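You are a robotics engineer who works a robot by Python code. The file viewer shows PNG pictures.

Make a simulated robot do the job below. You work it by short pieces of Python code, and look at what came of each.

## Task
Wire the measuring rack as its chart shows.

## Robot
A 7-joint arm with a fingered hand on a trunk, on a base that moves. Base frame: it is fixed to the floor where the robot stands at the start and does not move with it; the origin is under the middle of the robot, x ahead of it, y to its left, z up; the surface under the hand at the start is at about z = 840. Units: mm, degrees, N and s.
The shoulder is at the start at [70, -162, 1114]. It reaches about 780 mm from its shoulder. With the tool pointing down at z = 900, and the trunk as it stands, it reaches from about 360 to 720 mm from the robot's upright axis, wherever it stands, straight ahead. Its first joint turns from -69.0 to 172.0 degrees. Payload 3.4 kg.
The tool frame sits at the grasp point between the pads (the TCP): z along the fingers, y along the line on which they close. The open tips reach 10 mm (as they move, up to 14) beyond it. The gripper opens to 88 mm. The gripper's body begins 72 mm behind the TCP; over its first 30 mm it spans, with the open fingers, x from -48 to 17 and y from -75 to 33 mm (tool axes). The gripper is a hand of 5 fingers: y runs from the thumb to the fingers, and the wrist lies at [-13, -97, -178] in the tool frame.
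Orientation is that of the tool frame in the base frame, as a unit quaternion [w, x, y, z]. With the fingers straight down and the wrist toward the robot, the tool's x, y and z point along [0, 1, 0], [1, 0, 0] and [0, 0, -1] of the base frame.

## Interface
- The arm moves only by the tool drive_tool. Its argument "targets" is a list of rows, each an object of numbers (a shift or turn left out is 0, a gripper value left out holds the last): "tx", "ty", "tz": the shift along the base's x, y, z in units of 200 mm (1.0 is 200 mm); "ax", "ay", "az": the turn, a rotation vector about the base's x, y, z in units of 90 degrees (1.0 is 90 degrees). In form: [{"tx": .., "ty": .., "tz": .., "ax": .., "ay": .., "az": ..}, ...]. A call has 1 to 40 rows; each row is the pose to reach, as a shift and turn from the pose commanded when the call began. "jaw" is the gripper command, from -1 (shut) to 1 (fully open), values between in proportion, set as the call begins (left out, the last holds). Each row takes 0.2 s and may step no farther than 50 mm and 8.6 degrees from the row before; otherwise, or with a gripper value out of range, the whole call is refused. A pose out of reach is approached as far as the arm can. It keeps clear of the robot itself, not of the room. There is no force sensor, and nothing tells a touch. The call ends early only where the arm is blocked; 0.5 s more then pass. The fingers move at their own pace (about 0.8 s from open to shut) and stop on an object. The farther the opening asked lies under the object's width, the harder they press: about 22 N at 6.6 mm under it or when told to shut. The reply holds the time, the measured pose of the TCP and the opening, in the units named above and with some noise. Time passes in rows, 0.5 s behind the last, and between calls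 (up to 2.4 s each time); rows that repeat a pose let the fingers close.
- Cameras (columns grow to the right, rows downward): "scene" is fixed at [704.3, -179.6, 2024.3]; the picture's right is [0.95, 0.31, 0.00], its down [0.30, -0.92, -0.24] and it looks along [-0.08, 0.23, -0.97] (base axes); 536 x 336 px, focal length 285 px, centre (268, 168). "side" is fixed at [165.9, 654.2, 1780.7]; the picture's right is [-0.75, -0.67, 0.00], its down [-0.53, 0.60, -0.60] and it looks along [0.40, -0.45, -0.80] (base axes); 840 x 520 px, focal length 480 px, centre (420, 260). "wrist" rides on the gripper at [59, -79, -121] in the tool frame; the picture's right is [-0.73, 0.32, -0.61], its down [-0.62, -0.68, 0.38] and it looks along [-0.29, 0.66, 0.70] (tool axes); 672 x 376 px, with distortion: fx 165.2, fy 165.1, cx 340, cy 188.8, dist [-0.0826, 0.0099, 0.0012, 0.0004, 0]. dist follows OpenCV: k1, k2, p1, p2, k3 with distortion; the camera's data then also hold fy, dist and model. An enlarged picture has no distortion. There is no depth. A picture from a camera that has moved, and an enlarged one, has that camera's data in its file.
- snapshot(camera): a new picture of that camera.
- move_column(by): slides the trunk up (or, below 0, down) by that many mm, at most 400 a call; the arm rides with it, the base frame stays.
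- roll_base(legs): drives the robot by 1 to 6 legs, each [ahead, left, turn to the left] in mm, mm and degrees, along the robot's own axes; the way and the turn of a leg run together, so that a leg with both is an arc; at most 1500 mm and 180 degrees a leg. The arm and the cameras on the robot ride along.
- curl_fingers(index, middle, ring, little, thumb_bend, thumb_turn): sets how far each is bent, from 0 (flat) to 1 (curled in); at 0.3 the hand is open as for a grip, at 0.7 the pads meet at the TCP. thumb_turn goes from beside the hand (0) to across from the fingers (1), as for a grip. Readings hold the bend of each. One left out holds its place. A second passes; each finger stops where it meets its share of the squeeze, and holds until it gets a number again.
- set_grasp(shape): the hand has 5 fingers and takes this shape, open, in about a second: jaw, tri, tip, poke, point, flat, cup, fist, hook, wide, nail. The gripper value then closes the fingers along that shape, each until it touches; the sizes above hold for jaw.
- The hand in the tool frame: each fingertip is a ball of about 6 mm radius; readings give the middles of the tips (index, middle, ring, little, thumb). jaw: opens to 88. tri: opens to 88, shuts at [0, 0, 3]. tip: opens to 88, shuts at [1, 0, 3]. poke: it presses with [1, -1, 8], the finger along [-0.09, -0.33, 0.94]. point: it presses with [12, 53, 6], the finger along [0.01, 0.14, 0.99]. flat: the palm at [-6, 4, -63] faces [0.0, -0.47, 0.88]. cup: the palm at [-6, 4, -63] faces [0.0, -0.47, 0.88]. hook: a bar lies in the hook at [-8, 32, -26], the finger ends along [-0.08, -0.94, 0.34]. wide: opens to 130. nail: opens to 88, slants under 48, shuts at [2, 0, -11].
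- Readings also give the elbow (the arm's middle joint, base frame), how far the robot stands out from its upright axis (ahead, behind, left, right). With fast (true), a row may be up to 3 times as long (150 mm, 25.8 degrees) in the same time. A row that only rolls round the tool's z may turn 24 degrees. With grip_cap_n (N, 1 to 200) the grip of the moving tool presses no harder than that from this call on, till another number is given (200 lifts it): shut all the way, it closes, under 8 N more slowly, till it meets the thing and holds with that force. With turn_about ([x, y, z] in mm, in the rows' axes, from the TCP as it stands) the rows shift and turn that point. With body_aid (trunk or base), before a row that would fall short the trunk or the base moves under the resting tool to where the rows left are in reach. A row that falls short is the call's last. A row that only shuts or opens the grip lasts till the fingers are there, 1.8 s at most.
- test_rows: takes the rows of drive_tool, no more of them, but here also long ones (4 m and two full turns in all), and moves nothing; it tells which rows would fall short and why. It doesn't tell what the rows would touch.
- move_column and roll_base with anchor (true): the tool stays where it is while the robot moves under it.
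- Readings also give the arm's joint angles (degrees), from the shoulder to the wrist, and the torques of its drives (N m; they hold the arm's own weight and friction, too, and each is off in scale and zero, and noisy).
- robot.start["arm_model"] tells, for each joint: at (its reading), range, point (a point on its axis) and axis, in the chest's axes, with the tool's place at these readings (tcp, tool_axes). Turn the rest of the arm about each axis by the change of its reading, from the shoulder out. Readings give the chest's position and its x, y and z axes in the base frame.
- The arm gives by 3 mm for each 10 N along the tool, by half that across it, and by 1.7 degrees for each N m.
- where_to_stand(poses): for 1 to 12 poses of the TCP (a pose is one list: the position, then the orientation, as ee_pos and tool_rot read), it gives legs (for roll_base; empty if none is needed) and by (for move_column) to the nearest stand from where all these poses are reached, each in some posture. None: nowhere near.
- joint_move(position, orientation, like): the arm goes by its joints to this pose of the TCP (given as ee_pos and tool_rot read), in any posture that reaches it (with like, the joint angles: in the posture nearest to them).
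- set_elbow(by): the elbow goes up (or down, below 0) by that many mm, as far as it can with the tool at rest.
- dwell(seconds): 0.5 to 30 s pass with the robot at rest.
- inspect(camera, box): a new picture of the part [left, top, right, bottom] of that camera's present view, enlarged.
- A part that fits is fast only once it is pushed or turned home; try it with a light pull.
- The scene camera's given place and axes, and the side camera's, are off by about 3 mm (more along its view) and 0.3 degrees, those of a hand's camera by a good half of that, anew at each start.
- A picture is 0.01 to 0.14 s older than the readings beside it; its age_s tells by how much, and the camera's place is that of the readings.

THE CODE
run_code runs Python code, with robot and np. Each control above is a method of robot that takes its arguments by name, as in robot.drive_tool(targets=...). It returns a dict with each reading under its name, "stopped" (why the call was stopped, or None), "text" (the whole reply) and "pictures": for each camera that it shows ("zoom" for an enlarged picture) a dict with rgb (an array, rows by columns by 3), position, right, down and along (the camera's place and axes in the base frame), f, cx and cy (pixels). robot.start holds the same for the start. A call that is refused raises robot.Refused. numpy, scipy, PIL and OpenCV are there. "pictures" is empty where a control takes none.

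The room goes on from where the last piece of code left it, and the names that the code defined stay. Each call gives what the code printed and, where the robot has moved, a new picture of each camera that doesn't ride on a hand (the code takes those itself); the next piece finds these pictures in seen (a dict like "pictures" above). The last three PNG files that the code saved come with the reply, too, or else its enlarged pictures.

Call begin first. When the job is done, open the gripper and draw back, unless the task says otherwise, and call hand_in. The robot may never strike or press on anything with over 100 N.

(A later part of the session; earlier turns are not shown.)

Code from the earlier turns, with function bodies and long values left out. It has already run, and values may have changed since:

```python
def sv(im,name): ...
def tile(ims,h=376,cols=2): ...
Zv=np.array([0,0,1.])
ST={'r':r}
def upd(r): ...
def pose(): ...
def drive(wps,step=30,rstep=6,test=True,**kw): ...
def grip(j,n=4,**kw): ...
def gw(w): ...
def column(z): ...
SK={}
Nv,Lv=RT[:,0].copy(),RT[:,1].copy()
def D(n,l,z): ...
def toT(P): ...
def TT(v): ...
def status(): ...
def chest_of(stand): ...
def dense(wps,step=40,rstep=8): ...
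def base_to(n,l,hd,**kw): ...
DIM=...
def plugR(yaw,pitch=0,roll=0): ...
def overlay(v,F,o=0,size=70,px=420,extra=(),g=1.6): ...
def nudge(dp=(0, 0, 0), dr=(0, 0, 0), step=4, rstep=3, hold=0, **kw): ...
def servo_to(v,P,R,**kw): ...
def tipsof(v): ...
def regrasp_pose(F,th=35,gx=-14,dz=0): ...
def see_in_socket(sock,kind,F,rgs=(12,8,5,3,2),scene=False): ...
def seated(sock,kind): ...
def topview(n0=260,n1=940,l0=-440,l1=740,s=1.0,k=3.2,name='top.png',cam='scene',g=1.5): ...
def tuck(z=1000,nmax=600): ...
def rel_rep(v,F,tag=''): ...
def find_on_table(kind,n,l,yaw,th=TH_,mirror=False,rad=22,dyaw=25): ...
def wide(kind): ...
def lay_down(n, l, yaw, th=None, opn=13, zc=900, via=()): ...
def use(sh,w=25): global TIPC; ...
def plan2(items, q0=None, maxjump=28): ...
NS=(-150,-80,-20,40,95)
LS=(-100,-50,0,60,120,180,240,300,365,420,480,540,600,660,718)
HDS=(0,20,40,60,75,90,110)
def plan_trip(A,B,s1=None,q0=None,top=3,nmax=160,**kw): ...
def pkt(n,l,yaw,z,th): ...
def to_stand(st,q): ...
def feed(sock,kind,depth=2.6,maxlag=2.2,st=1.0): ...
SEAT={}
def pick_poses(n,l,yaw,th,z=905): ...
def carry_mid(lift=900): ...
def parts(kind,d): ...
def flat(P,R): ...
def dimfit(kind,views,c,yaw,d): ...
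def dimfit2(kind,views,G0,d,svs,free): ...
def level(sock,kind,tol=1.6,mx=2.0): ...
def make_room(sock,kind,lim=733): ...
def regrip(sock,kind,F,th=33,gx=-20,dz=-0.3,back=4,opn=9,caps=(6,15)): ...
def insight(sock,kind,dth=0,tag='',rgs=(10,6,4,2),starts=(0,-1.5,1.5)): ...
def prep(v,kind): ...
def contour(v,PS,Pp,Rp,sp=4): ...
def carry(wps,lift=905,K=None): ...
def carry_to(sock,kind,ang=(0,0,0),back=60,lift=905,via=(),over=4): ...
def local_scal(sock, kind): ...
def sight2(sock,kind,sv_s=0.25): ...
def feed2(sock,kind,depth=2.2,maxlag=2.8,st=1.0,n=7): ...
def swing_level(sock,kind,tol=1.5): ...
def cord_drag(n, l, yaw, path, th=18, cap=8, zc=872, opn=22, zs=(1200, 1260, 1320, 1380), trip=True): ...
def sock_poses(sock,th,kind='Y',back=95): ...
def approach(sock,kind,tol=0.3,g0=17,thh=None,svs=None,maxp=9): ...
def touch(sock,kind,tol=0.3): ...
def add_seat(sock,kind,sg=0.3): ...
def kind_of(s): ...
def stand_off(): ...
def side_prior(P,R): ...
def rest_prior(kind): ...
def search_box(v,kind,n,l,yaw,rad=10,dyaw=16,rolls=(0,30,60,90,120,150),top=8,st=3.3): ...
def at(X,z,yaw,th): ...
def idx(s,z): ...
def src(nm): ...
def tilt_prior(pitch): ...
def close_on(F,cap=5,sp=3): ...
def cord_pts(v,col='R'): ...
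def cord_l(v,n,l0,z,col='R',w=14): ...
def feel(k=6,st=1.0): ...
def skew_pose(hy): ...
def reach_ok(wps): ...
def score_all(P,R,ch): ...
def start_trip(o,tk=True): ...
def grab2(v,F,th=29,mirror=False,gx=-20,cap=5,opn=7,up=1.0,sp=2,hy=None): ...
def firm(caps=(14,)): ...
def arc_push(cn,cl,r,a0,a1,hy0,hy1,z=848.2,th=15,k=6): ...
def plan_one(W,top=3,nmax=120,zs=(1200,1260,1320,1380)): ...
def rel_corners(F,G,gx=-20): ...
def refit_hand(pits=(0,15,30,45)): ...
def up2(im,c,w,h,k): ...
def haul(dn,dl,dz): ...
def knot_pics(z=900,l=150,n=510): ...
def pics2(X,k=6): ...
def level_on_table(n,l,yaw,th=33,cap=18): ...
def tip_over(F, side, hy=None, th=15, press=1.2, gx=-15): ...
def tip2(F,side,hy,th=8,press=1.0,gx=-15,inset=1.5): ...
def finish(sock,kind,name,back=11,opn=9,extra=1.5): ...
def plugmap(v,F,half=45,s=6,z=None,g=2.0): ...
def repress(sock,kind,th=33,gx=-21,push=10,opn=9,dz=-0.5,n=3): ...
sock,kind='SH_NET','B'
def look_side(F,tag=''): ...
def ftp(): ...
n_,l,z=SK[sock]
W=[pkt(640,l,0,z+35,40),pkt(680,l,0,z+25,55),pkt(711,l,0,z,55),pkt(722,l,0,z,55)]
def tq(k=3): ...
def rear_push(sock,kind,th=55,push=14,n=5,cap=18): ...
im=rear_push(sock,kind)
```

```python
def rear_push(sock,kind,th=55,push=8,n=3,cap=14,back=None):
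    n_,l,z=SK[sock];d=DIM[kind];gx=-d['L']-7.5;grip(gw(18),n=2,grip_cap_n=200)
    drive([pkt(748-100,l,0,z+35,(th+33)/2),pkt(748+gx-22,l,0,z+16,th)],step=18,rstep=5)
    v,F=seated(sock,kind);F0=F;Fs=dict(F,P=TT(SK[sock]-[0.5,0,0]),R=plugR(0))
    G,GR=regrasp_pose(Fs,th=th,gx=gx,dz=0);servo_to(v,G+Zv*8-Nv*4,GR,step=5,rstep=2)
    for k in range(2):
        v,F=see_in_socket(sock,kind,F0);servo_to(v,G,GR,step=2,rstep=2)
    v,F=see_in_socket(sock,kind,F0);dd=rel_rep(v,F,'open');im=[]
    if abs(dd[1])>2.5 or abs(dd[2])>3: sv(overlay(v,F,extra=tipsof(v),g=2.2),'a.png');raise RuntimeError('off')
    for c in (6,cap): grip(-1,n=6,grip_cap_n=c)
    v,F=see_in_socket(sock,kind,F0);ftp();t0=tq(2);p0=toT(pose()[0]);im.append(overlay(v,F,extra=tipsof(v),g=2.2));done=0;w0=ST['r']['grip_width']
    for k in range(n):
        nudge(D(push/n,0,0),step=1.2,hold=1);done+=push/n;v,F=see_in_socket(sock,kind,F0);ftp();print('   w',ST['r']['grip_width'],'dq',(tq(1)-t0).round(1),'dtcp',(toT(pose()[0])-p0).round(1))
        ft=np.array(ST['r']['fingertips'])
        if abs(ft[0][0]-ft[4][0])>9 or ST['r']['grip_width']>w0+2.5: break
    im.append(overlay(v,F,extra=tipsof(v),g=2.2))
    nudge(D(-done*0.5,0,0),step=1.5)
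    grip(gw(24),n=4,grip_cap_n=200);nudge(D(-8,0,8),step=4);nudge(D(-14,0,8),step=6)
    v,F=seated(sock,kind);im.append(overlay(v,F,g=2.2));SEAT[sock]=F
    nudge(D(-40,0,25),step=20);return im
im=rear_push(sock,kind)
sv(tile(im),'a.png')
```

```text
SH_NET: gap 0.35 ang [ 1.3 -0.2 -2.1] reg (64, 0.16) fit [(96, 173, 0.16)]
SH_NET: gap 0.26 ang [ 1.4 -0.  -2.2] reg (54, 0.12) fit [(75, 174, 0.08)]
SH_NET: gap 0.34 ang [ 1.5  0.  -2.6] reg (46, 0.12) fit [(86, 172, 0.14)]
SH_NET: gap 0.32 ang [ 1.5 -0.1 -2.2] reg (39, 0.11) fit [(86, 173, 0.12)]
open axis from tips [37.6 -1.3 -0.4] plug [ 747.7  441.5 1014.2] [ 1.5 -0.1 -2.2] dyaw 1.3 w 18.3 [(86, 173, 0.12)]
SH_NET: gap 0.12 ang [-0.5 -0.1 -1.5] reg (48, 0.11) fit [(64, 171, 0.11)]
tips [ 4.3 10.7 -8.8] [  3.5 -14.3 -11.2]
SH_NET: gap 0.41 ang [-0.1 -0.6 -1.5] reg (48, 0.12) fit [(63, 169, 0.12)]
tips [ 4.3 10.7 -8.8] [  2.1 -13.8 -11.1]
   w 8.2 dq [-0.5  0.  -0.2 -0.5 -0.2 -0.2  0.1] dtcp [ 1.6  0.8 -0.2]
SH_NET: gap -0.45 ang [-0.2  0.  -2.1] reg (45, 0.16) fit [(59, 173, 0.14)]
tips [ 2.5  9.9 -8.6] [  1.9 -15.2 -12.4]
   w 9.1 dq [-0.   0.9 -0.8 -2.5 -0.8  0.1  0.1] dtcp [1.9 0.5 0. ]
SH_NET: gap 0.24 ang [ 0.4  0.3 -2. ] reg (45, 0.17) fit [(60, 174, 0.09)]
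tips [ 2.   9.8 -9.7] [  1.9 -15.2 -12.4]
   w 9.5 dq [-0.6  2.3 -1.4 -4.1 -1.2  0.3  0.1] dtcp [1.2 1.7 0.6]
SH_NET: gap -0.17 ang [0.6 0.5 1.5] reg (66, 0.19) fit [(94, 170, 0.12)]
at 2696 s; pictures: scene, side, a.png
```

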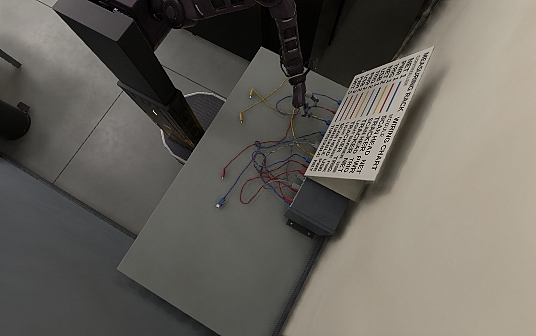

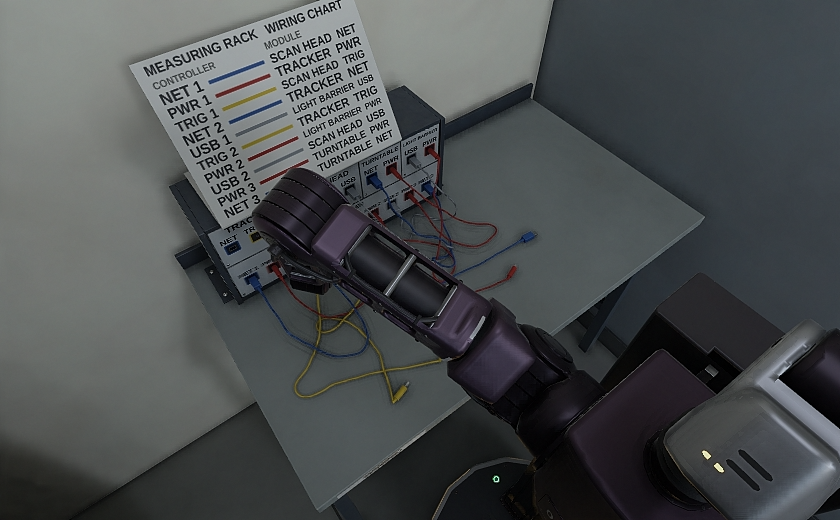

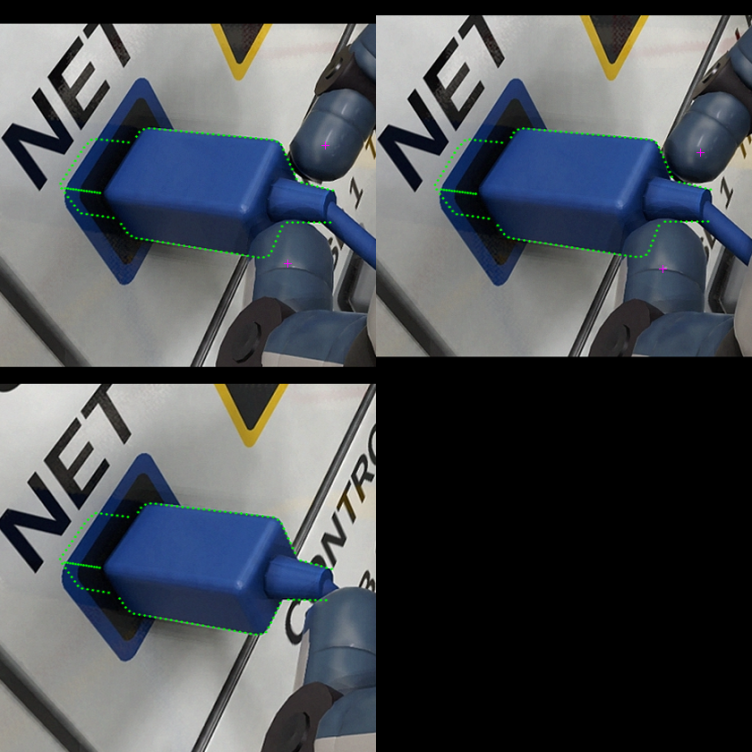

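```python
def rear_poses(sock,th=55):
    n_,l,z=SK[sock];return [pkt(620,l,0,max(z+35,985),44),pkt(648,l,0,z+35,44),pkt(690,l,0,z+16,th),pkt(711,l,0,z,th),pkt(720,l,0,z,th)]
o=plan_one(rear_poses('NET1'),zs=(1140,1200,1260))
start_trip(o)
im=rear_push('NET1','B')
sv(tile(im),'a.png')
```

```text
27.3 [ -20  480  110 1260] [-15, 109, -89, 94, -100, 37, 43] [-6, 78, -101, 42, -82, 40, 25]
29.2 [ -20  718   90 1200] [-21, 118, -99, 109, 25, -29, -96] [-26, 95, -87, 73, 47, -32, -112]
26.4 [ -80  718   75 1200] [5, 118, -80, 99, -126, 51, 27] [-40, 89, -27, 56, -133, 49, 22]
trip [ -20  480  110 1260] [ -20  480  110 1260] 27
t 2705.3 tcp [628.1 605.9 976.8] grip 24.5 q [-17, 110, -88, 94, -99, 37, 43] base [-23. 480. 110.] chest 1258 elbow [ 383.  728. 1333.]
NET1: gap 0.61 ang [ 1.   0.7 -0. ] reg (55, 0.11) fit [(101, 172, 0.18)]
NET1: gap 0.60 ang [1.1 0.9 0. ] reg (42, 0.13) fit [(78, 176, 0.11)]
NET1: gap 0.75 ang [0.3 0.5 0.4] reg (39, 0.12) fit [(90, 174, 0.14)]
NET1: gap 0.62 ang [0.2 1.  0.5] reg (33, 0.14) fit [(92, 176, 0.15)]
open axis from tips [36.8  0.2 -0.5] plug [747.4 604.7 899.1] [0.2 1.  0.5] dyaw 0.3 w 18.7 [(92, 176, 0.15)]
NET1: gap 0.50 ang [ 0.1  0.3 -0.1] reg (33, 0.13) fit [(68, 174, 0.11)]
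tips [  9.6   9.2 -10.4] [  2.5 -14.8 -11.4]
NET1: gap 0.43 ang [ 0.3  0.5 -0.3] reg (35, 0.14) fit [(65, 174, 0.13)]
tips [  9.6   9.2 -10.4] [  2.5 -14.8 -11.4]
   w 9.2 dq [-0.8  0.7 -0.5 -0.8 -0.3 -0.1  0. ] dtcp [ 0.3 -0.1 -0.1]
NET1: gap 0.24 ang [ 0.3  1.1 -0.5] reg (34, 0.14) fit [(72, 174, 0.15)]
tips [  9.6   9.2 -10.4] [  0.7 -15.1 -11.2]
   w 10.3 dq [-0.7  1.3 -0.3 -1.5 -0.5 -0.3 -0. ] dtcp [3.6 0.9 1.7]
NET1: gap 0.08 ang [ 0.3  0.6 -0.8] reg (34, 0.12) fit [(70, 176, 0.11)]
tips [  9.4   9.8 -10.1] [  0.7 -15.1 -11.2]
   w 11.1 dq [-1.3  2.6 -0.9 -2.2 -0.9 -0.5 -0. ] dtcp [3.7 0.5 0.7]
NET1: gap 0.28 ang [-0.4  0.6 -2.2] reg (54, 0.1) fit [(95, 172, 0.17)]
at 2726 s; pictures: scene, side, a.png
```

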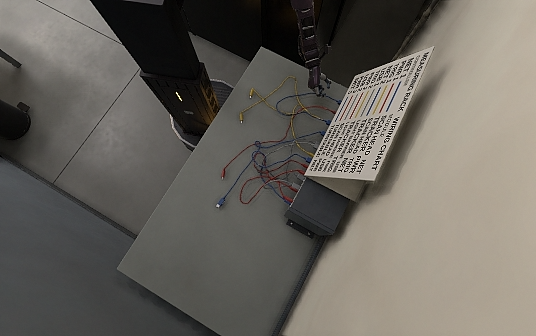

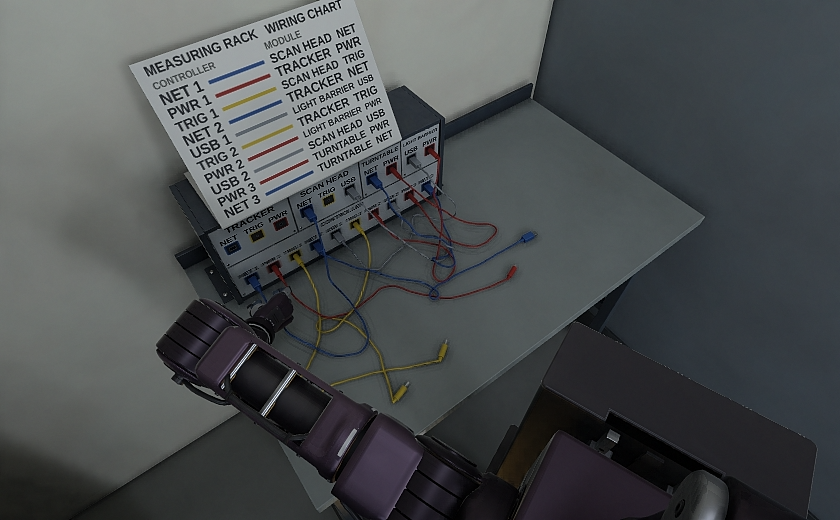

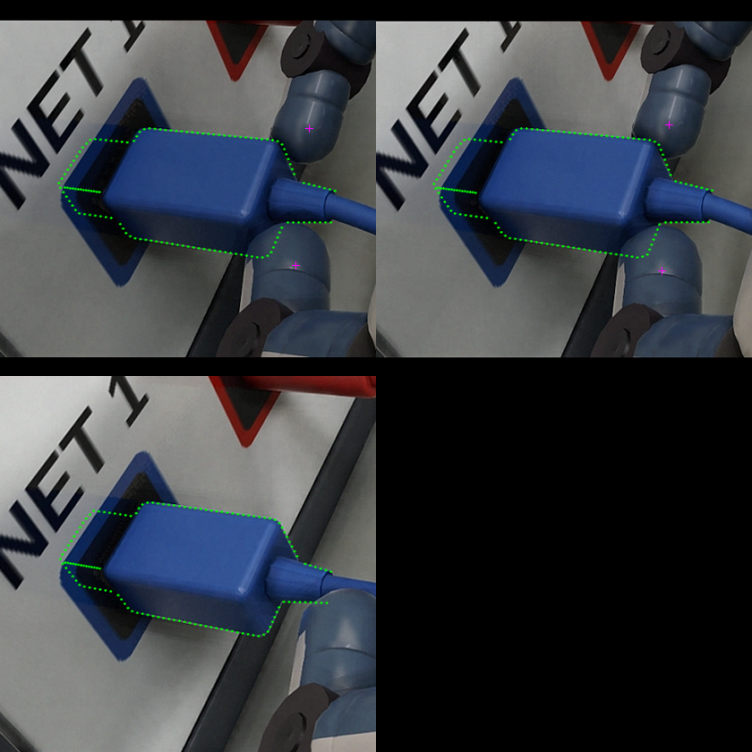

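```python
tuck(1000,600);column(1400); base_to(-250,560,100); topview(270,930,-400,720,s=1.0,k=3.5,name='b.png'); status()
```

```text
t 2733.0 tcp [ 387.2  573.2 1140.4] grip 24.2 q [-16, 112, -85, 106, -114, 50, 66] base [-250.  557.  100.] chest 1402 elbow [ 185.  736. 1486.]
at 2733 s; pictures: scene, side, b.png
```

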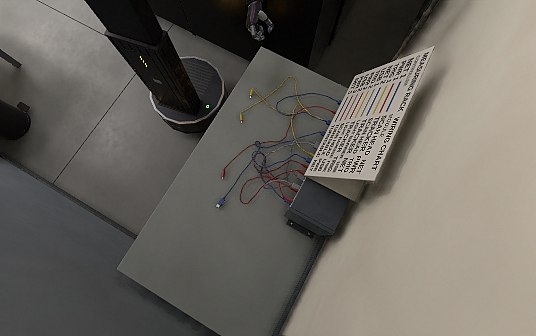

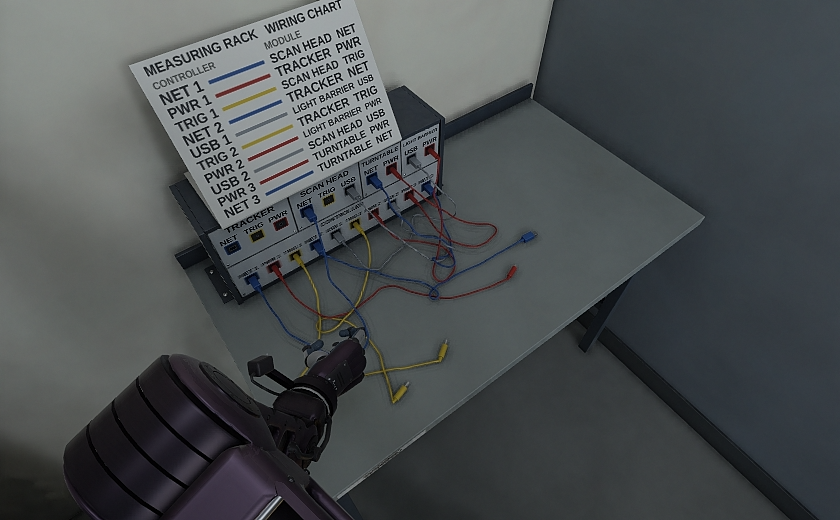

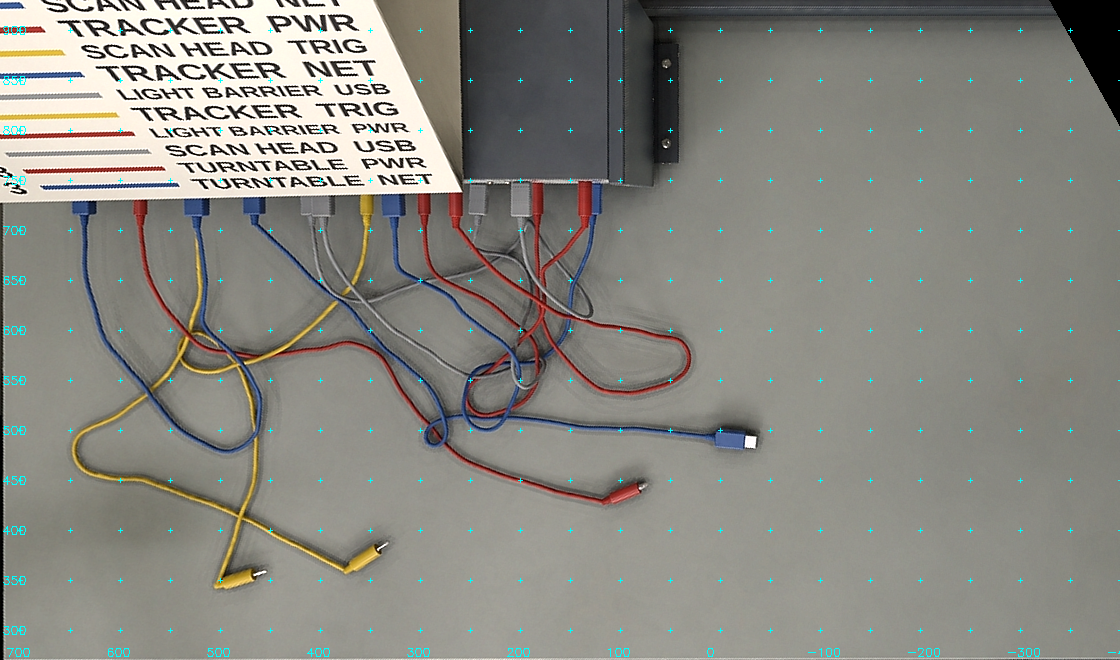

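```python
use('nail',20)
sock,kind='TR_TRIG','Y'
A=pick_poses(353,480,-72,29);B=sock_poses(sock,28)
o=plan_trip(A,B,nmax=120,zs=(1200,1260,1320,1380))
print(DIM['Y'],DIM['R'],wide('Y'))
```

```text
32.3 [ -20  660   75 1320] [ -20  660   75 1320] via [505. 516. 952.] [-3, 107, -92, 119, -78, 38, 58] [-31, 102, -49, 65, -94, 41, -9]
28.5 [ -20  718   75 1260] [ -20  718   75 1260] via [505. 516. 952.] [1, 118, -106, 122, -73, 32, 41] [3, 109, -83, 70, -92, 38, -17]
29.6 [ -20  420  110 1260] [ -20  420  110 1260] via [505. 516. 952.] [-16, 117, -92, 119, -13, 38, 18] [-34, 96, -90, 44, -16, 44, -46]
{'L': 29.95, 'r': 5.87, 'f': 0.7, 'fb': 0.7, 'pr': 1.68, 'pl': 13.6, 'rl': 11, 'r1': 3.93, 'r2': 2.55} {'L': 29.95, 'r': 5.9, 'f': 0.6, 'fb': 0.6, 'pr': 2.68, 'pl': 9.1, 'rl': 11, 'r1': 3.92, 'r2': 2.5} 12
at 2734 s; pictures: scene, side
```

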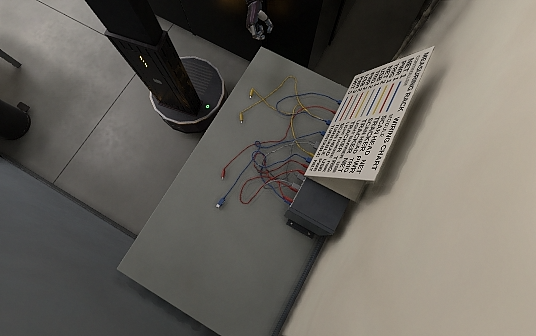

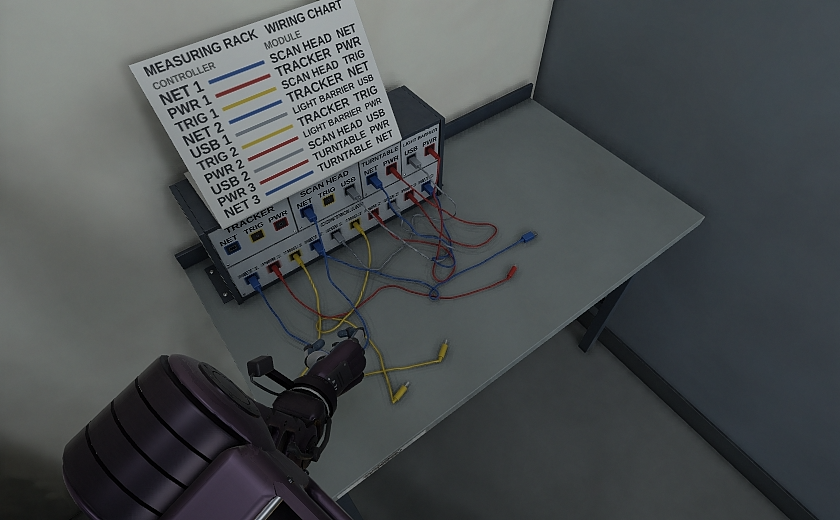

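```python
start_trip(o)
v,F=find_on_table('Y',353,480,-72,th=29)
sv(tile([overlay(v,F),plugmap(v,F)]),'a.png')
```

```text
trip [ -20  660   75 1320] [ -20  660   75 1320] 32
t 2741.6 tcp [356.7 475.6 975.5] grip 20.1 q [-5, 108, -90, 120, -78, 37, 58] base [-20. 657.  75.] chest 1320 elbow [ 450.  612. 1384.]
found 0.75 [356.78 466.04 844.84] [-73.5  -0.6   0. ] [(129, 157, 0.05)]
at 2743 s; pictures: scene, side, a.png
```

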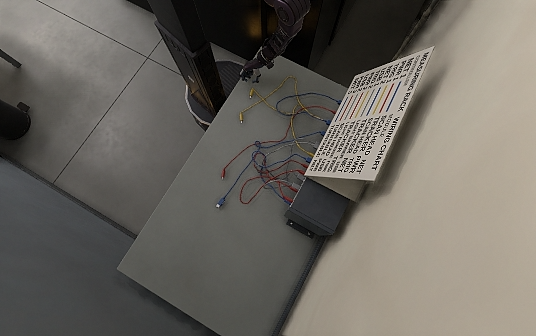

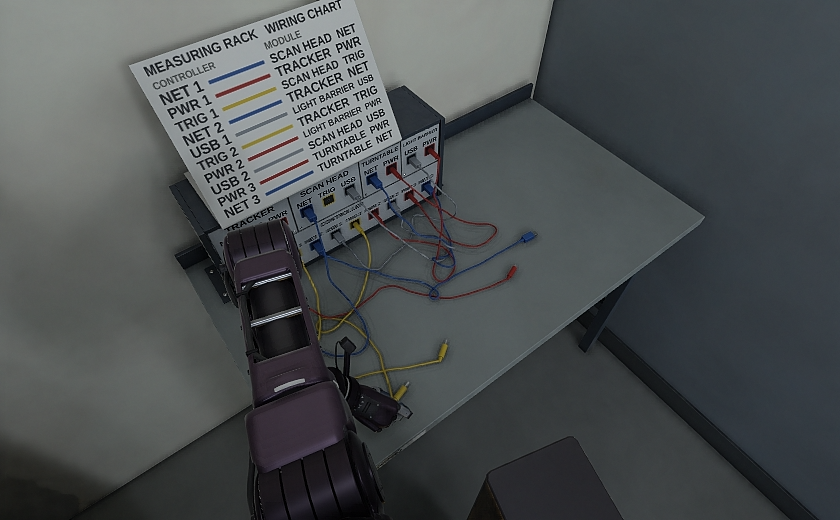

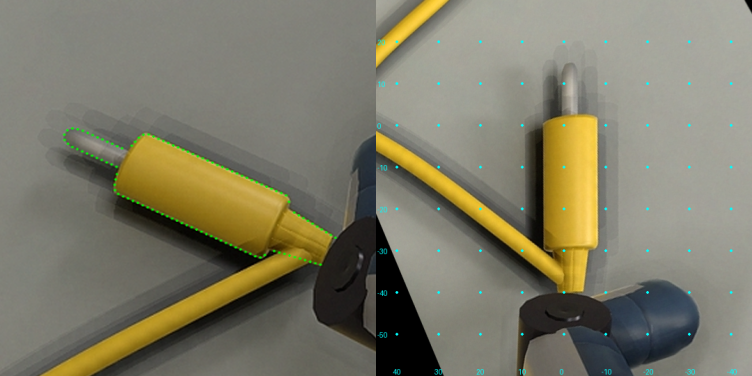

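```python
r_=grab2(v,F,th=31,gx=-18.5,up=1.0,opn=5.5);ftp()
im=[firm((10,))];ftp()
im.append(firm((14,)));ftp()
sv(tile(r_[:1]+im[-1:]),'a.png')
```

```text
over axis from tips [17.6  0.7 -5. ] plug [358.4 467.6 846.9] [-72.6   0.9   0.2] dyaw 0.8 w 17.6 [(83, 152, 0.16)]
at axis from tips [18.8  0.1 -1.2] plug [357.5 467.5 847.3] [-73.7   0.9   0. ] dyaw -0.6 w 17.7 [(94, 151, 0.21)]
shut axis from tips [18.3 -0.5 -2.6] plug [358.1 468.2 845.3] [-70.9   0.2  -0. ] dyaw 2.1 w 7.6 [(32, 151, 0.71)]
held axis from tips [18.2  0.7 -2. ] plug [360.8 469.4 855.6] [-65.4   2.1  -0. ] dyaw 7.5 w 7.5 [(83, 152, 0.3)]
tips [  3.1   8.  -11.2] [  2.7 -11.9 -12.3]
cap10 axis from tips [18.4  1.  -2.2] plug [360.2 468.9 856. ] [-68.2   4.6  -0. ] dyaw 4.8 w 5.9 [(78, 151, 0.29)]
tips [  2.6   6.4 -10. ] [  2.7 -11.9 -12.3]
cap14 axis from tips [18.2  1.2 -2.6] plug [360.4 469.1 855.8] [-68.3   5.1  -0. ] dyaw 4.7 w 3.6 [(77, 151, 0.18)]
tips [  2.6   6.4 -10. ] [  2.  -11.1 -10.8]
at 2753 s; pictures: scene, side, a.png
```

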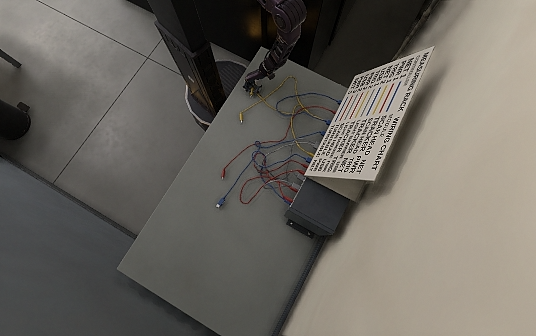

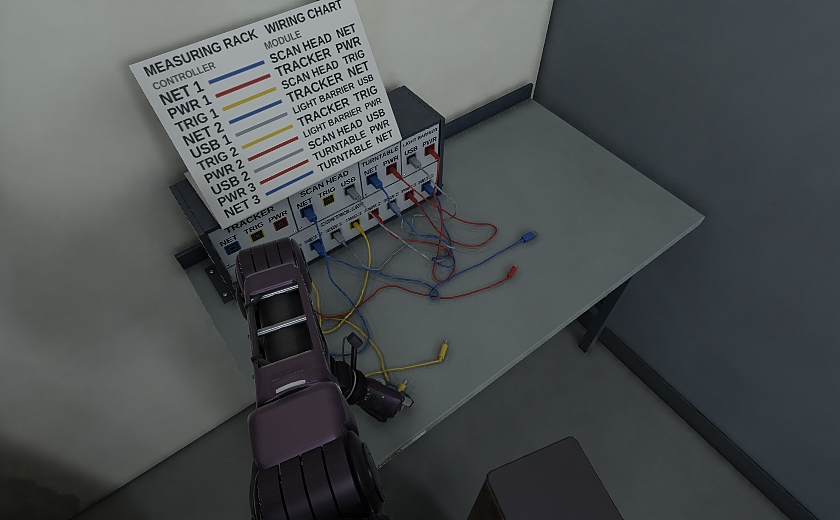

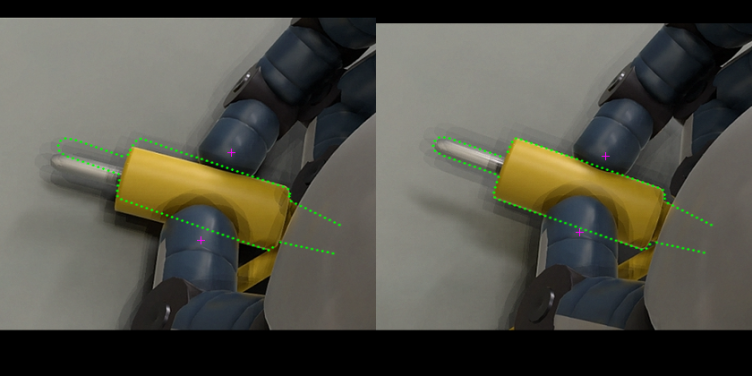

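```python
grip(-1,n=2,grip_cap_n=9)
W=[pkt(400,440,-60,868,31),pkt(495,385,-30,868,31),pkt(495,385,-30,848,31)]
print(reach_ok(W))
if reach_ok(W):
    lay_down(495,385,-30,31,opn=10,zc=868,via=W[:1]);status()
    v,F=find_on_table('Y',497,383,-30,th=29)
    sv(tile([overlay(v,F),plugmap(v,F)]),'a.png')
```

```text
True
t 2762.3 tcp [499.9 383.5 883.5] grip 21.9 q [-15, 88, -91, 88, -118, 32, 56] base [-20. 657.  75.] chest 1320 elbow [ 448.  595. 1279.]
found 0.17 [489.58 355.12 845.46] [-16.6  -0.1   0. ] [(16, 153, 1.07)]
at 2764 s; pictures: scene, side, a.png
```

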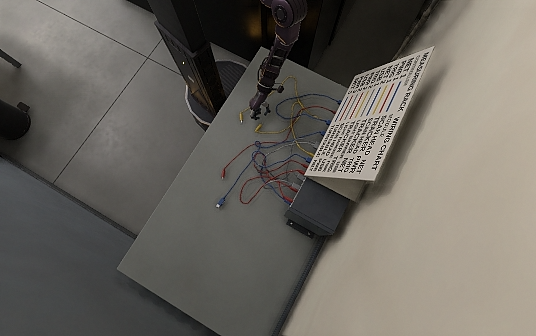

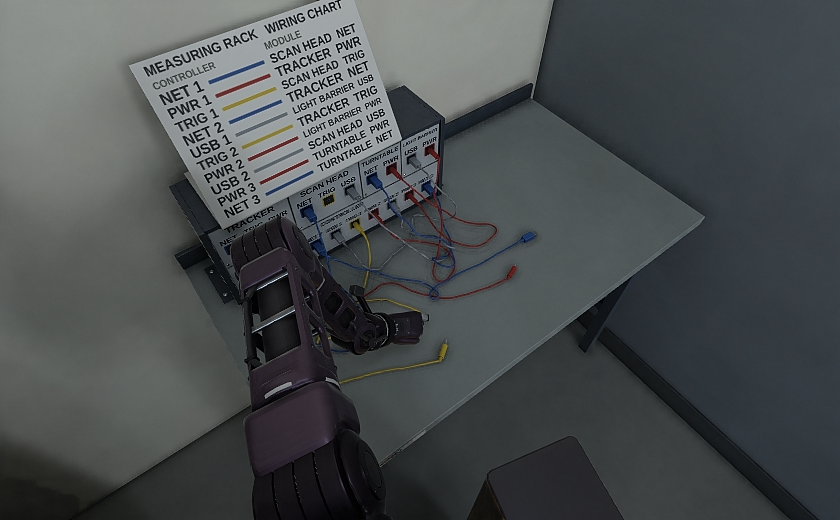

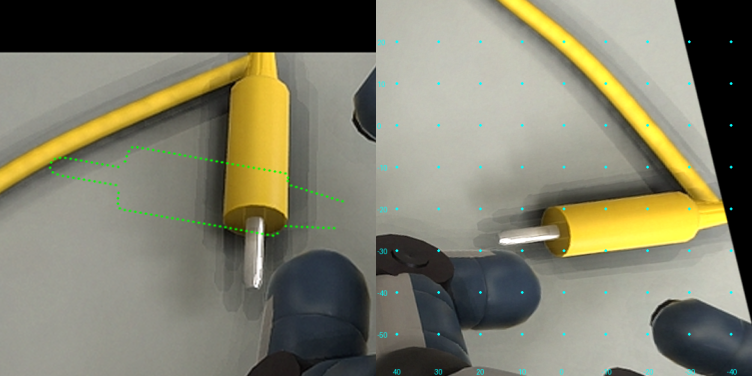

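```python
p,R=pose();drive([(p+D(-60,120,80),R)],step=25)
topview(300,750,200,700,s=2.0,k=5,name='b.png')
```

```text
at 2766 s; pictures: scene, side, b.png
```

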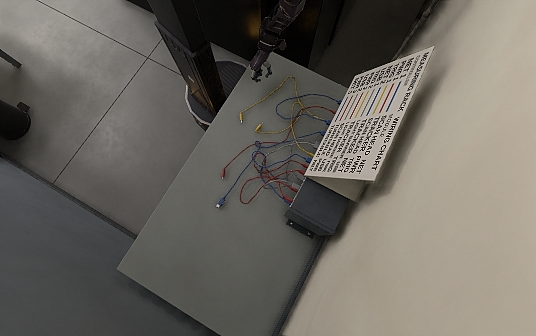

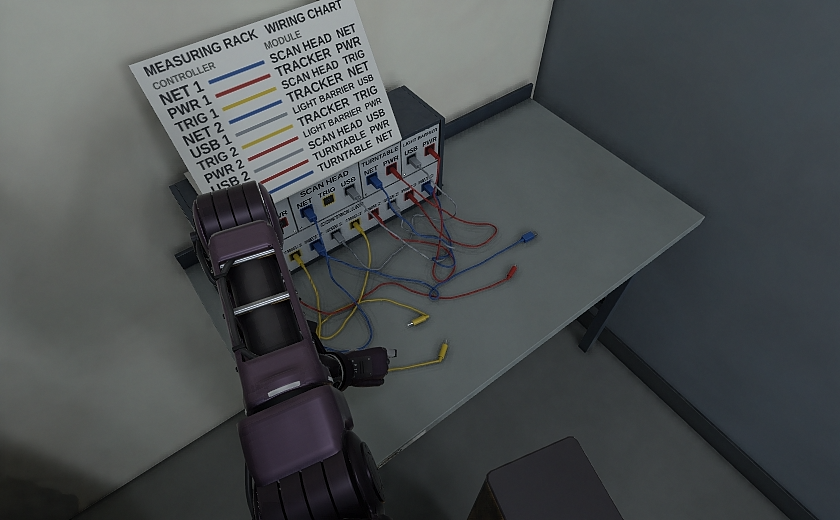

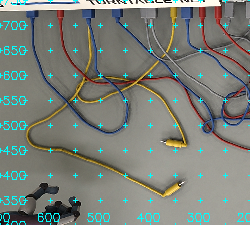

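```python
topview(300,750,200,700,s=0.5,k=5,name='b.png')
```

```text
at 2766 s; pictures: b.png
```

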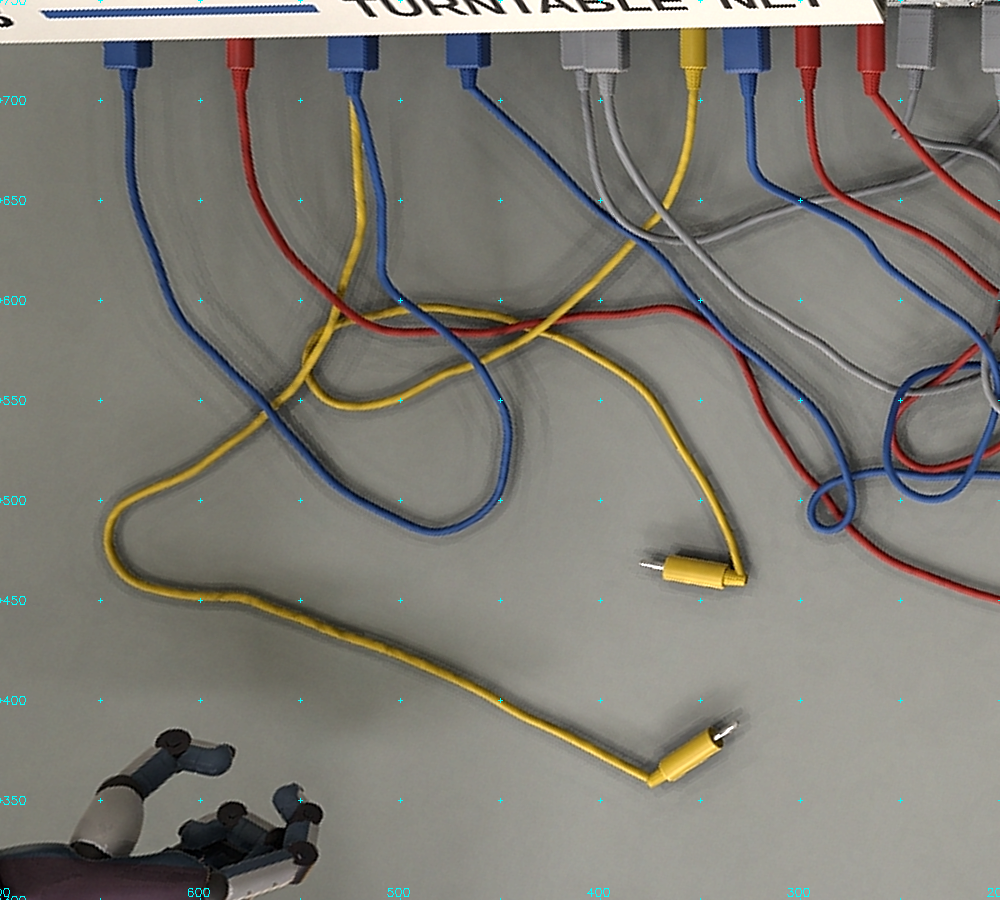

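```python
A=pick_poses(464,352,81,29);B=sock_poses('TR_TRIG',28)
o=plan_trip(A,B,nmax=150,zs=(1140,1200,1260,1320),top=5)
```

```text
16.7 [-150 -100   90 1260] [ -20  600   90 1260] via [ 527. -143. 1010.] [74, 81, -100, 78, -139, 53, -46] [21, 109, -102, 68, -86, 43, -17]
16.2 [-150 -100  110 1140] [ -20  480  110 1140] via [ 527.  -23. 1010.] [50, 116, -78, 86, -121, 49, -55] [26, 120, -119, 56, -56, 51, -41]
15.7 [-150 -100   90 1260] [ -20  540   90 1260] via [ 527.  -83. 1010.] [55, 81, -77, 78, -141, 55, -49] [-7, 108, -77, 67, -78, 45, -16]
15.7 [-150 -100   90 1260] [ -20  660   90 1260] via [ 527. -203. 1010.] [74, 81, -100, 78, -139, 53, -46] [32, 111, -119, 65, -84, 36, -21]
12.5 [-150   60   75 1200] [ -80  718   75 1200] via [ 587. -101. 1010.] [-16, 104, -13, 106, 40, -52, 142] [20, 103, -80, 43, 94, -51, 133]
at 2766 s; pictures: none, as the robot has not moved
```

```python
M=pkt(500,400,10,900,30)
W1=[pkt(464,352,81,950,29),pkt(464,352,81,900,29),pkt(464,352,81,847,30),pkt(464,352,81,890,30),pkt(480,370,45,900,30),M]
o1=plan_one(W1,zs=(1100,1140,1200,1260),nmax=200,top=8)
o2=plan_one([M,pkt(590,520,0,1000,30)]+B,zs=(1140,1200,1260,1320),nmax=200,top=8)
```

```text
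27.2 [ -80  718   40 1200] [6, 113, -97, 81, -108, -47, -92] [-37, 119, -44, 107, 23, -42, -145]
25.2 [ -20  718   40 1200] [11, 117, -107, 92, -103, -52, -104] [-40, 122, -50, 119, 11, -50, -129]
25.0 [-150  420   75 1200] [-8, 118, -103, 106, -62, -53, -108] [-40, 120, -46, 103, 60, -41, -147]
25.1 [ -80  540   60 1200] [0, 120, -107, 110, -74, -55, -117] [-40, 122, -45, 119, 36, -50, -132]
23.5 [-150  600   60 1200] [14, 114, -115, 84, -91, -49, -94] [-39, 118, -53, 100, 37, -34, -141]
23.5 [ -20  660   40 1200] [-7, 120, -93, 105, -88, -53, -116] [-42, 123, -38, 125, 22, -58, -136]
23.2 [ -80  660   40 1200] [10, 118, -91, 95, -103, -35, -103] [-43, 122, -32, 112, 31, -49, -148]
22.3 [-150  540   60 1200] [-10, 117, -95, 96, -77, -50, -103] [-40, 119, -41, 103, 47, -42, -150]
19.7 [ -20  420   90 1200] [6, 113, -97, 130, -144, 59, 57] [-38, 118, -48, 60, -58, 55, -25]
19.4 [ -20  365  110 1200] [19, 114, -125, 123, -145, 44, 66] [10, 103, -100, 40, -53, 61, -36]
19.9 [ -20  540  110 1140] [-37, 86, -123, 116, -31, -54, -33] [-44, 98, -127, 58, -124, -45, 80]
18.7 [ -20  420   90 1260] [13, 102, -103, 121, -145, 61, 59] [-39, 105, -30, 55, -80, 62, -16]
18.0 [ -80  660   60 1140] [51, 129, -106, 116, -146, 56, -4] [-45, 124, -24, 50, -69, 56, -43]
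17.0 [ -20  365  110 1260] [13, 99, -123, 114, -147, 42, 78] [-46, 94, -64, 32, -32, 56, -40]
17.0 [ -80  540   75 1140] [29, 128, -102, 123, -143, 55, 22] [-46, 122, -39, 45, -52, 57, -45]
17.5 [ -80  660   90 1140] [-38, 94, -118, 100, -37, -45, -38] [-43, 101, -113, 37, -145, -45, 89]
at 2766 s; pictures: none, as the robot has not moved
```

```python
for x in o1:
    if x[5][-1][5]>0: print(round(x[1],1),np.round(x[2]).astype(int),x[5][0].round().astype(int).tolist(),x[5][-1].round().astype(int).tolist())
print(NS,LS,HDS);src('plan2')
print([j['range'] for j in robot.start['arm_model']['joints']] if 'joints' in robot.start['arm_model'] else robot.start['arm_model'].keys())
```

```text
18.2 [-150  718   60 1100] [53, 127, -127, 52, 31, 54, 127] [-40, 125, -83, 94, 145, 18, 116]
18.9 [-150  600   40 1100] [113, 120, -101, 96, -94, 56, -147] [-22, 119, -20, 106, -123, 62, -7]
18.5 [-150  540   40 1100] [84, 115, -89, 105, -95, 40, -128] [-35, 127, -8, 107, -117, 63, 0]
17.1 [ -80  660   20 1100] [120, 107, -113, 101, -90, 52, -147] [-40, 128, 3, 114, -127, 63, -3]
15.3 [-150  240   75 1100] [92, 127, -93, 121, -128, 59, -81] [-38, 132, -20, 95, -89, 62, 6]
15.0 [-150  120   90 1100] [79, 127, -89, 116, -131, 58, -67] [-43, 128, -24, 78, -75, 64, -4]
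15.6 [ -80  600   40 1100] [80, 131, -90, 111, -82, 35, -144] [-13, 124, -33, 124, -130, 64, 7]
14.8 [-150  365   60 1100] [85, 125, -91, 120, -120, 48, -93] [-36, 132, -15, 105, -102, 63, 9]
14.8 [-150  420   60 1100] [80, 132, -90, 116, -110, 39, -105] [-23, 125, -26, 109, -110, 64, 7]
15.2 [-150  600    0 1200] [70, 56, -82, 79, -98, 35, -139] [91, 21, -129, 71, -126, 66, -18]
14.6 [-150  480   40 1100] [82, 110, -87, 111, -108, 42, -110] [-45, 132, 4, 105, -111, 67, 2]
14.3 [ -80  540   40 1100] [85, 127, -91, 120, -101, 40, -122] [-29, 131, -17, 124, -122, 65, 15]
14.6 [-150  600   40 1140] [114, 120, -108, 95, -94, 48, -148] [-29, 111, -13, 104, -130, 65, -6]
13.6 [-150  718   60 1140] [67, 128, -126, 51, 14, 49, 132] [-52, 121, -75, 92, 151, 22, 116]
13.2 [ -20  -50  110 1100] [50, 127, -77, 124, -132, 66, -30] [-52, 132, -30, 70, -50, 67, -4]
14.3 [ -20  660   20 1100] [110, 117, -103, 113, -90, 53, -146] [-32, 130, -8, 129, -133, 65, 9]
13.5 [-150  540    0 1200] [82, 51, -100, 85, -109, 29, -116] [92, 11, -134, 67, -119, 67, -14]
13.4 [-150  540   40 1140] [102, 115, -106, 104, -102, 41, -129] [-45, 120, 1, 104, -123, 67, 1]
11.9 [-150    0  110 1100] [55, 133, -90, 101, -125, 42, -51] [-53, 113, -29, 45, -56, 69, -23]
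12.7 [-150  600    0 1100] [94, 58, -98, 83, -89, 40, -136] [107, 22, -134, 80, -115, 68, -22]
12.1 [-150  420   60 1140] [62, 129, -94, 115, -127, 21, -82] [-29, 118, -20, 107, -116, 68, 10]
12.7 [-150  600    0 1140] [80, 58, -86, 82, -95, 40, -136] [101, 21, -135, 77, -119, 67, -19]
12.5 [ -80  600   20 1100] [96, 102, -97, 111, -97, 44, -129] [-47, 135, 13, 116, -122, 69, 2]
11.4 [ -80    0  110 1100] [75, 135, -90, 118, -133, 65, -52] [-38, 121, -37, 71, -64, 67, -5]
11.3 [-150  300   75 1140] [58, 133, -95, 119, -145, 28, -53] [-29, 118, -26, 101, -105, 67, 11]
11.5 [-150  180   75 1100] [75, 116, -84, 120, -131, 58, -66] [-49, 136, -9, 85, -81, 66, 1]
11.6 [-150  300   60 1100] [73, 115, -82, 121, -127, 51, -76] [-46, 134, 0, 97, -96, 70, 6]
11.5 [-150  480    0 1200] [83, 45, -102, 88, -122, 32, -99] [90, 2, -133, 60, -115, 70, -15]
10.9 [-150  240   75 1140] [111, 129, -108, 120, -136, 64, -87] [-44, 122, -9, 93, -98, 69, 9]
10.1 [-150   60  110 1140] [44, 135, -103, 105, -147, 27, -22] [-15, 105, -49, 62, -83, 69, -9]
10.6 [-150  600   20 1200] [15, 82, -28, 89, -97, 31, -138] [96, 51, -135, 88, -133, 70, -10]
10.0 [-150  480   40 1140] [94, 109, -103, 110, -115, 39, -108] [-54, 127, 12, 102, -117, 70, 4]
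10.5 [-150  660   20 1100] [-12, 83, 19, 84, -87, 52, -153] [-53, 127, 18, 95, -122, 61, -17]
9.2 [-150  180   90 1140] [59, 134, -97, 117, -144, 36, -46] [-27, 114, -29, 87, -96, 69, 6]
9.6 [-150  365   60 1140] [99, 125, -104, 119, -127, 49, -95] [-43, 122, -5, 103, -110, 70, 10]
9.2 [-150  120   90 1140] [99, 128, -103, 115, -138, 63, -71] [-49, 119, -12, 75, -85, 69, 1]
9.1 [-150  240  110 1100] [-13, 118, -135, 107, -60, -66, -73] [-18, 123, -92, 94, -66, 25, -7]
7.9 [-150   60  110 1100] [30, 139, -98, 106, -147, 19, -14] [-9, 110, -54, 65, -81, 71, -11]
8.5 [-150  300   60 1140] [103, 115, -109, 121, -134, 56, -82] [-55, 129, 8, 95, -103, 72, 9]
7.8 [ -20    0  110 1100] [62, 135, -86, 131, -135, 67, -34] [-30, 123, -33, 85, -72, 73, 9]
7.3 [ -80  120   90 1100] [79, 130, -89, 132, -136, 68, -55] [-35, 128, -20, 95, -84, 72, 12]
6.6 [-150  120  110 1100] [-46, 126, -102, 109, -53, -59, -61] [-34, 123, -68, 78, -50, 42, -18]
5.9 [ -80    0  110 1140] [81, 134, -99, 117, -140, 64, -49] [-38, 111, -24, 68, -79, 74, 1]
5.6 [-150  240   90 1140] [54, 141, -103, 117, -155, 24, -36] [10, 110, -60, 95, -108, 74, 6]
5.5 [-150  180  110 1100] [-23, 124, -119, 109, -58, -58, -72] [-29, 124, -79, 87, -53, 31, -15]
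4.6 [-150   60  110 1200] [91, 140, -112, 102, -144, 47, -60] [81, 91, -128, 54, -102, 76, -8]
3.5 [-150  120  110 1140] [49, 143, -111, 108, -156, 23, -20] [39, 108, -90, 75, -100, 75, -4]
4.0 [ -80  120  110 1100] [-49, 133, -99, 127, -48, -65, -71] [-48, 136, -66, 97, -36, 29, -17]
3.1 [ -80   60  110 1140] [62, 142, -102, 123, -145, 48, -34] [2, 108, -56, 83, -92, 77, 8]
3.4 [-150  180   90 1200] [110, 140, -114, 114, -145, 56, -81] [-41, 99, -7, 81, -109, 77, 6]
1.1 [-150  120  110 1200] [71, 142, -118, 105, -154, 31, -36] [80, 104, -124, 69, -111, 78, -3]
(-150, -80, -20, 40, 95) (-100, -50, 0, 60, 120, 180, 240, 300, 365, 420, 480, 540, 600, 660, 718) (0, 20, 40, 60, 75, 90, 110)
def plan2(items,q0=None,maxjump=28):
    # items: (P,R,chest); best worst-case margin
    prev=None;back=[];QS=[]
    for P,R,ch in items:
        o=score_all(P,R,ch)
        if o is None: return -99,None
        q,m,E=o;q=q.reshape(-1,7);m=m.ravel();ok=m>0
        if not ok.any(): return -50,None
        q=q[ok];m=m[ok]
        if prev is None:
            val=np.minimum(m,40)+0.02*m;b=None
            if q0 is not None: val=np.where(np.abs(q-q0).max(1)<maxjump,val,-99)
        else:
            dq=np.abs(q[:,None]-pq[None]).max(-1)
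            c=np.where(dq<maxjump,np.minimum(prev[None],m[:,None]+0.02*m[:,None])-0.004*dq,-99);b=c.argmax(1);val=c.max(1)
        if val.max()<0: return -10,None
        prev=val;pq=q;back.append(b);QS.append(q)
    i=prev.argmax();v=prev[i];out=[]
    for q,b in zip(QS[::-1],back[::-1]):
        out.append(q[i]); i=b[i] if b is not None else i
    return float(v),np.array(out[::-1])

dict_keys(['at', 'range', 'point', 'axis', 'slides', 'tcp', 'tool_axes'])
at 2766 s; pictures: none, as the robot has not moved
```

```python
def staged(seq):
    # seq: list of ('h',[poses]) or ('b',stand); starts with ('b',stand),('h',...)
    items=[];st=None;cur=None;marks=[]
    for k,x in seq:
        if k=='b':
            if st is not None:
                for t in np.linspace(0,1,9)[1:]: items.append((cur[0],cur[1],chest_of(tuple(np.array(st)+(np.array(x)-np.array(st))*t))))
            st=x
        else:
            for P,R in dense(([cur] if cur else [])+list(x)): items.append((P,R,chest_of(st)))
            cur=x[-1]
        marks.append(len(items)-1)
    v,qs=plan2(items);return v,(None if qs is None else [qs[max(m,0)].round().astype(int).tolist() for m in marks]),qs
M1=pkt(490,380,40,920,28);M2=pkt(570,480,0,990,29)
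res=[]
for s1 in [(-150,540,40,1100),(-150,600,40,1100),(-150,600,40,1140),(-200,480,60,1100),(-200,420,60,1140),(-200,300,75,1140),(-220,240,90,1140),(-200,540,40,1140)]:
    for sm in [(-150,540,75,1200),(-150,600,60,1200),(-150,480,90,1200)]:
        s2=(-20,660,75,1320) if sm[2]<80 else (-20,540,90,1300)
        v,q,qs=staged([('b',s1),('h',W1[:4]+[M1]),('b',sm),('h',[M2]),('b',s2),('h',B)])
        res.append((v,s1,sm,s2,q,qs))
res.sort(key=lambda r:-r[0])
for r in res[:4]: print(round(r[0],1),r[1:5])
```

```text
14.2 ((-200, 480, 60, 1100), (-150, 600, 60, 1200), (-20, 660, 75, 1320), [[70, 129, -90, 97, -82, 28, -133], [74, 116, -90, 105, -134, 63, -53], [91, 131, -119, 101, -149, 43, -55], [-11, 111, -36, 85, -109, 66, -13], [11, 108, -102, 106, -140, 44, 41], [-8, 99, -63, 65, -102, 47, -10]])
14.2 ((-150, 600, 40, 1100), (-150, 600, 60, 1200), (-20, 660, 75, 1320), [[113, 120, -101, 96, -94, 56, -147], [79, 108, -91, 110, -135, 61, -62], [91, 131, -119, 101, -149, 43, -55], [-11, 111, -36, 85, -109, 66, -13], [11, 108, -102, 106, -140, 44, 41], [-8, 99, -63, 65, -102, 47, -10]])
14.2 ((-200, 420, 60, 1140), (-150, 600, 60, 1200), (-20, 660, 75, 1320), [[73, 122, -95, 102, -109, 27, -105], [41, 107, -72, 105, -137, 60, -33], [91, 131, -119, 101, -149, 43, -55], [-11, 111, -36, 85, -109, 66, -13], [11, 108, -102, 106, -140, 44, 41], [-8, 99, -63, 65, -102, 47, -10]])
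14.2 ((-150, 540, 40, 1100), (-150, 600, 60, 1200), (-20, 660, 75, 1320), [[84, 115, -89, 105, -95, 40, -128], [16, 109, -42, 114, -135, 56, -39], [91, 131, -119, 101, -149, 43, -55], [-11, 111, -36, 85, -109, 66, -13], [11, 108, -102, 106, -140, 44, 41], [-8, 99, -63, 65, -102, 47, -10]])
at 2766 s; pictures: none, as the robot has not moved
```

```python
res=[]
for s1 in [(-150,540,40,1100),(-150,600,40,1100),(-200,540,50,1100),(-220,480,60,1100),(-220,420,60,1140),(-240,300,75,1140),(-240,240,90,1140)]:
  for M1 in [(500,380,10,930,24),(520,380,-10,930,24)]:
    for sm,s2 in [((-100,660,60,1200),(-20,660,75,1320)),((-80,660,75,1260),(-20,660,75,1320)),((-80,540,90,1260),(-20,540,90,1300))]:
        v,q,qs=staged([('b',s1),('h',W1[:4]+[pkt(*M1)]),('b',sm),('h',[M2]),('b',s2),('h',B)])
        res.append((v,s1,M1,sm,s2,q,qs))
res.sort(key=lambda r:-r[0])
for r in res[:4]: print(round(r[0],1),r[1:6])
```

```text
23.0 ((-200, 540, 50, 1100), (500, 380, 10, 930, 24), (-100, 660, 60, 1200), (-20, 660, 75, 1320), [[92, 120, -93, 91, -88, 43, -142], [-17, 122, -29, 92, -104, 58, -25], [27, 119, -100, 105, -140, 41, 2], [5, 119, -61, 99, -113, 57, -4], [22, 109, -109, 106, -139, 47, 36], [8, 98, -74, 65, -105, 50, -11]])
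21.7 ((-240, 300, 75, 1140), (500, 380, 10, 930, 24), (-100, 660, 60, 1200), (-20, 660, 75, 1320), [[69, 123, -95, 95, -115, 27, -90], [-37, 120, -27, 73, -83, 57, -23], [20, 119, -97, 105, -141, 38, 7], [5, 119, -61, 99, -113, 57, -4], [22, 109, -109, 106, -139, 47, 36], [8, 98, -74, 65, -105, 50, -11]])
20.3 ((-220, 480, 60, 1100), (500, 380, 10, 930, 24), (-100, 660, 60, 1200), (-20, 660, 75, 1320), [[75, 126, -90, 91, -82, 32, -136], [-10, 119, -38, 88, -101, 59, -26], [20, 119, -97, 105, -141, 38, 7], [11, 117, -64, 99, -115, 60, -6], [22, 109, -109, 106, -139, 47, 36], [8, 98, -74, 65, -105, 50, -11]])
19.7 ((-220, 480, 60, 1100), (520, 380, -10, 930, 24), (-100, 660, 60, 1200), (-20, 660, 75, 1320), [[75, 126, -90, 91, -82, 32, -136], [-39, 126, -28, 68, -71, 61, -27], [-24, 118, -69, 94, -104, 29, 7], [-18, 126, -56, 99, -107, 41, 3], [11, 108, -102, 106, -140, 44, 41], [-8, 99, -63, 65, -102, 47, -10]])
at 2766 s; pictures: none, as the robot has not moved
```

```python
v_,s1,M1,sm,s2,q_,qs=res[0]
tuck(1000,600);to_stand(s1,qs[0]);status()
v,F=find_on_table('Y',464,352,81,th=29)
sv(tile([overlay(v,F),plugmap(v,F)]),'a.png');status()
```

```text
t 2781.4 tcp [465.1 346.  938.5] grip 21.9 q [86, 120, -91, 90, -84, 40, -142] base [-200.  542.   49.] chest 1102 elbow [  99.  207. 1110.]
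found 0.81 [468.09 365.16 844.72] [80.1 -0.4  0. ] [(135, 157, 0.05)]
t 2782.7 tcp [470.6 320.7 883.7] grip 21.9 q [92, 119, -104, 83, -77, 33, -155] base [-200.  542.   49.] chest 1102 elbow [ 106.  210. 1091.]
at 2783 s; pictures: scene, side, a.png
```

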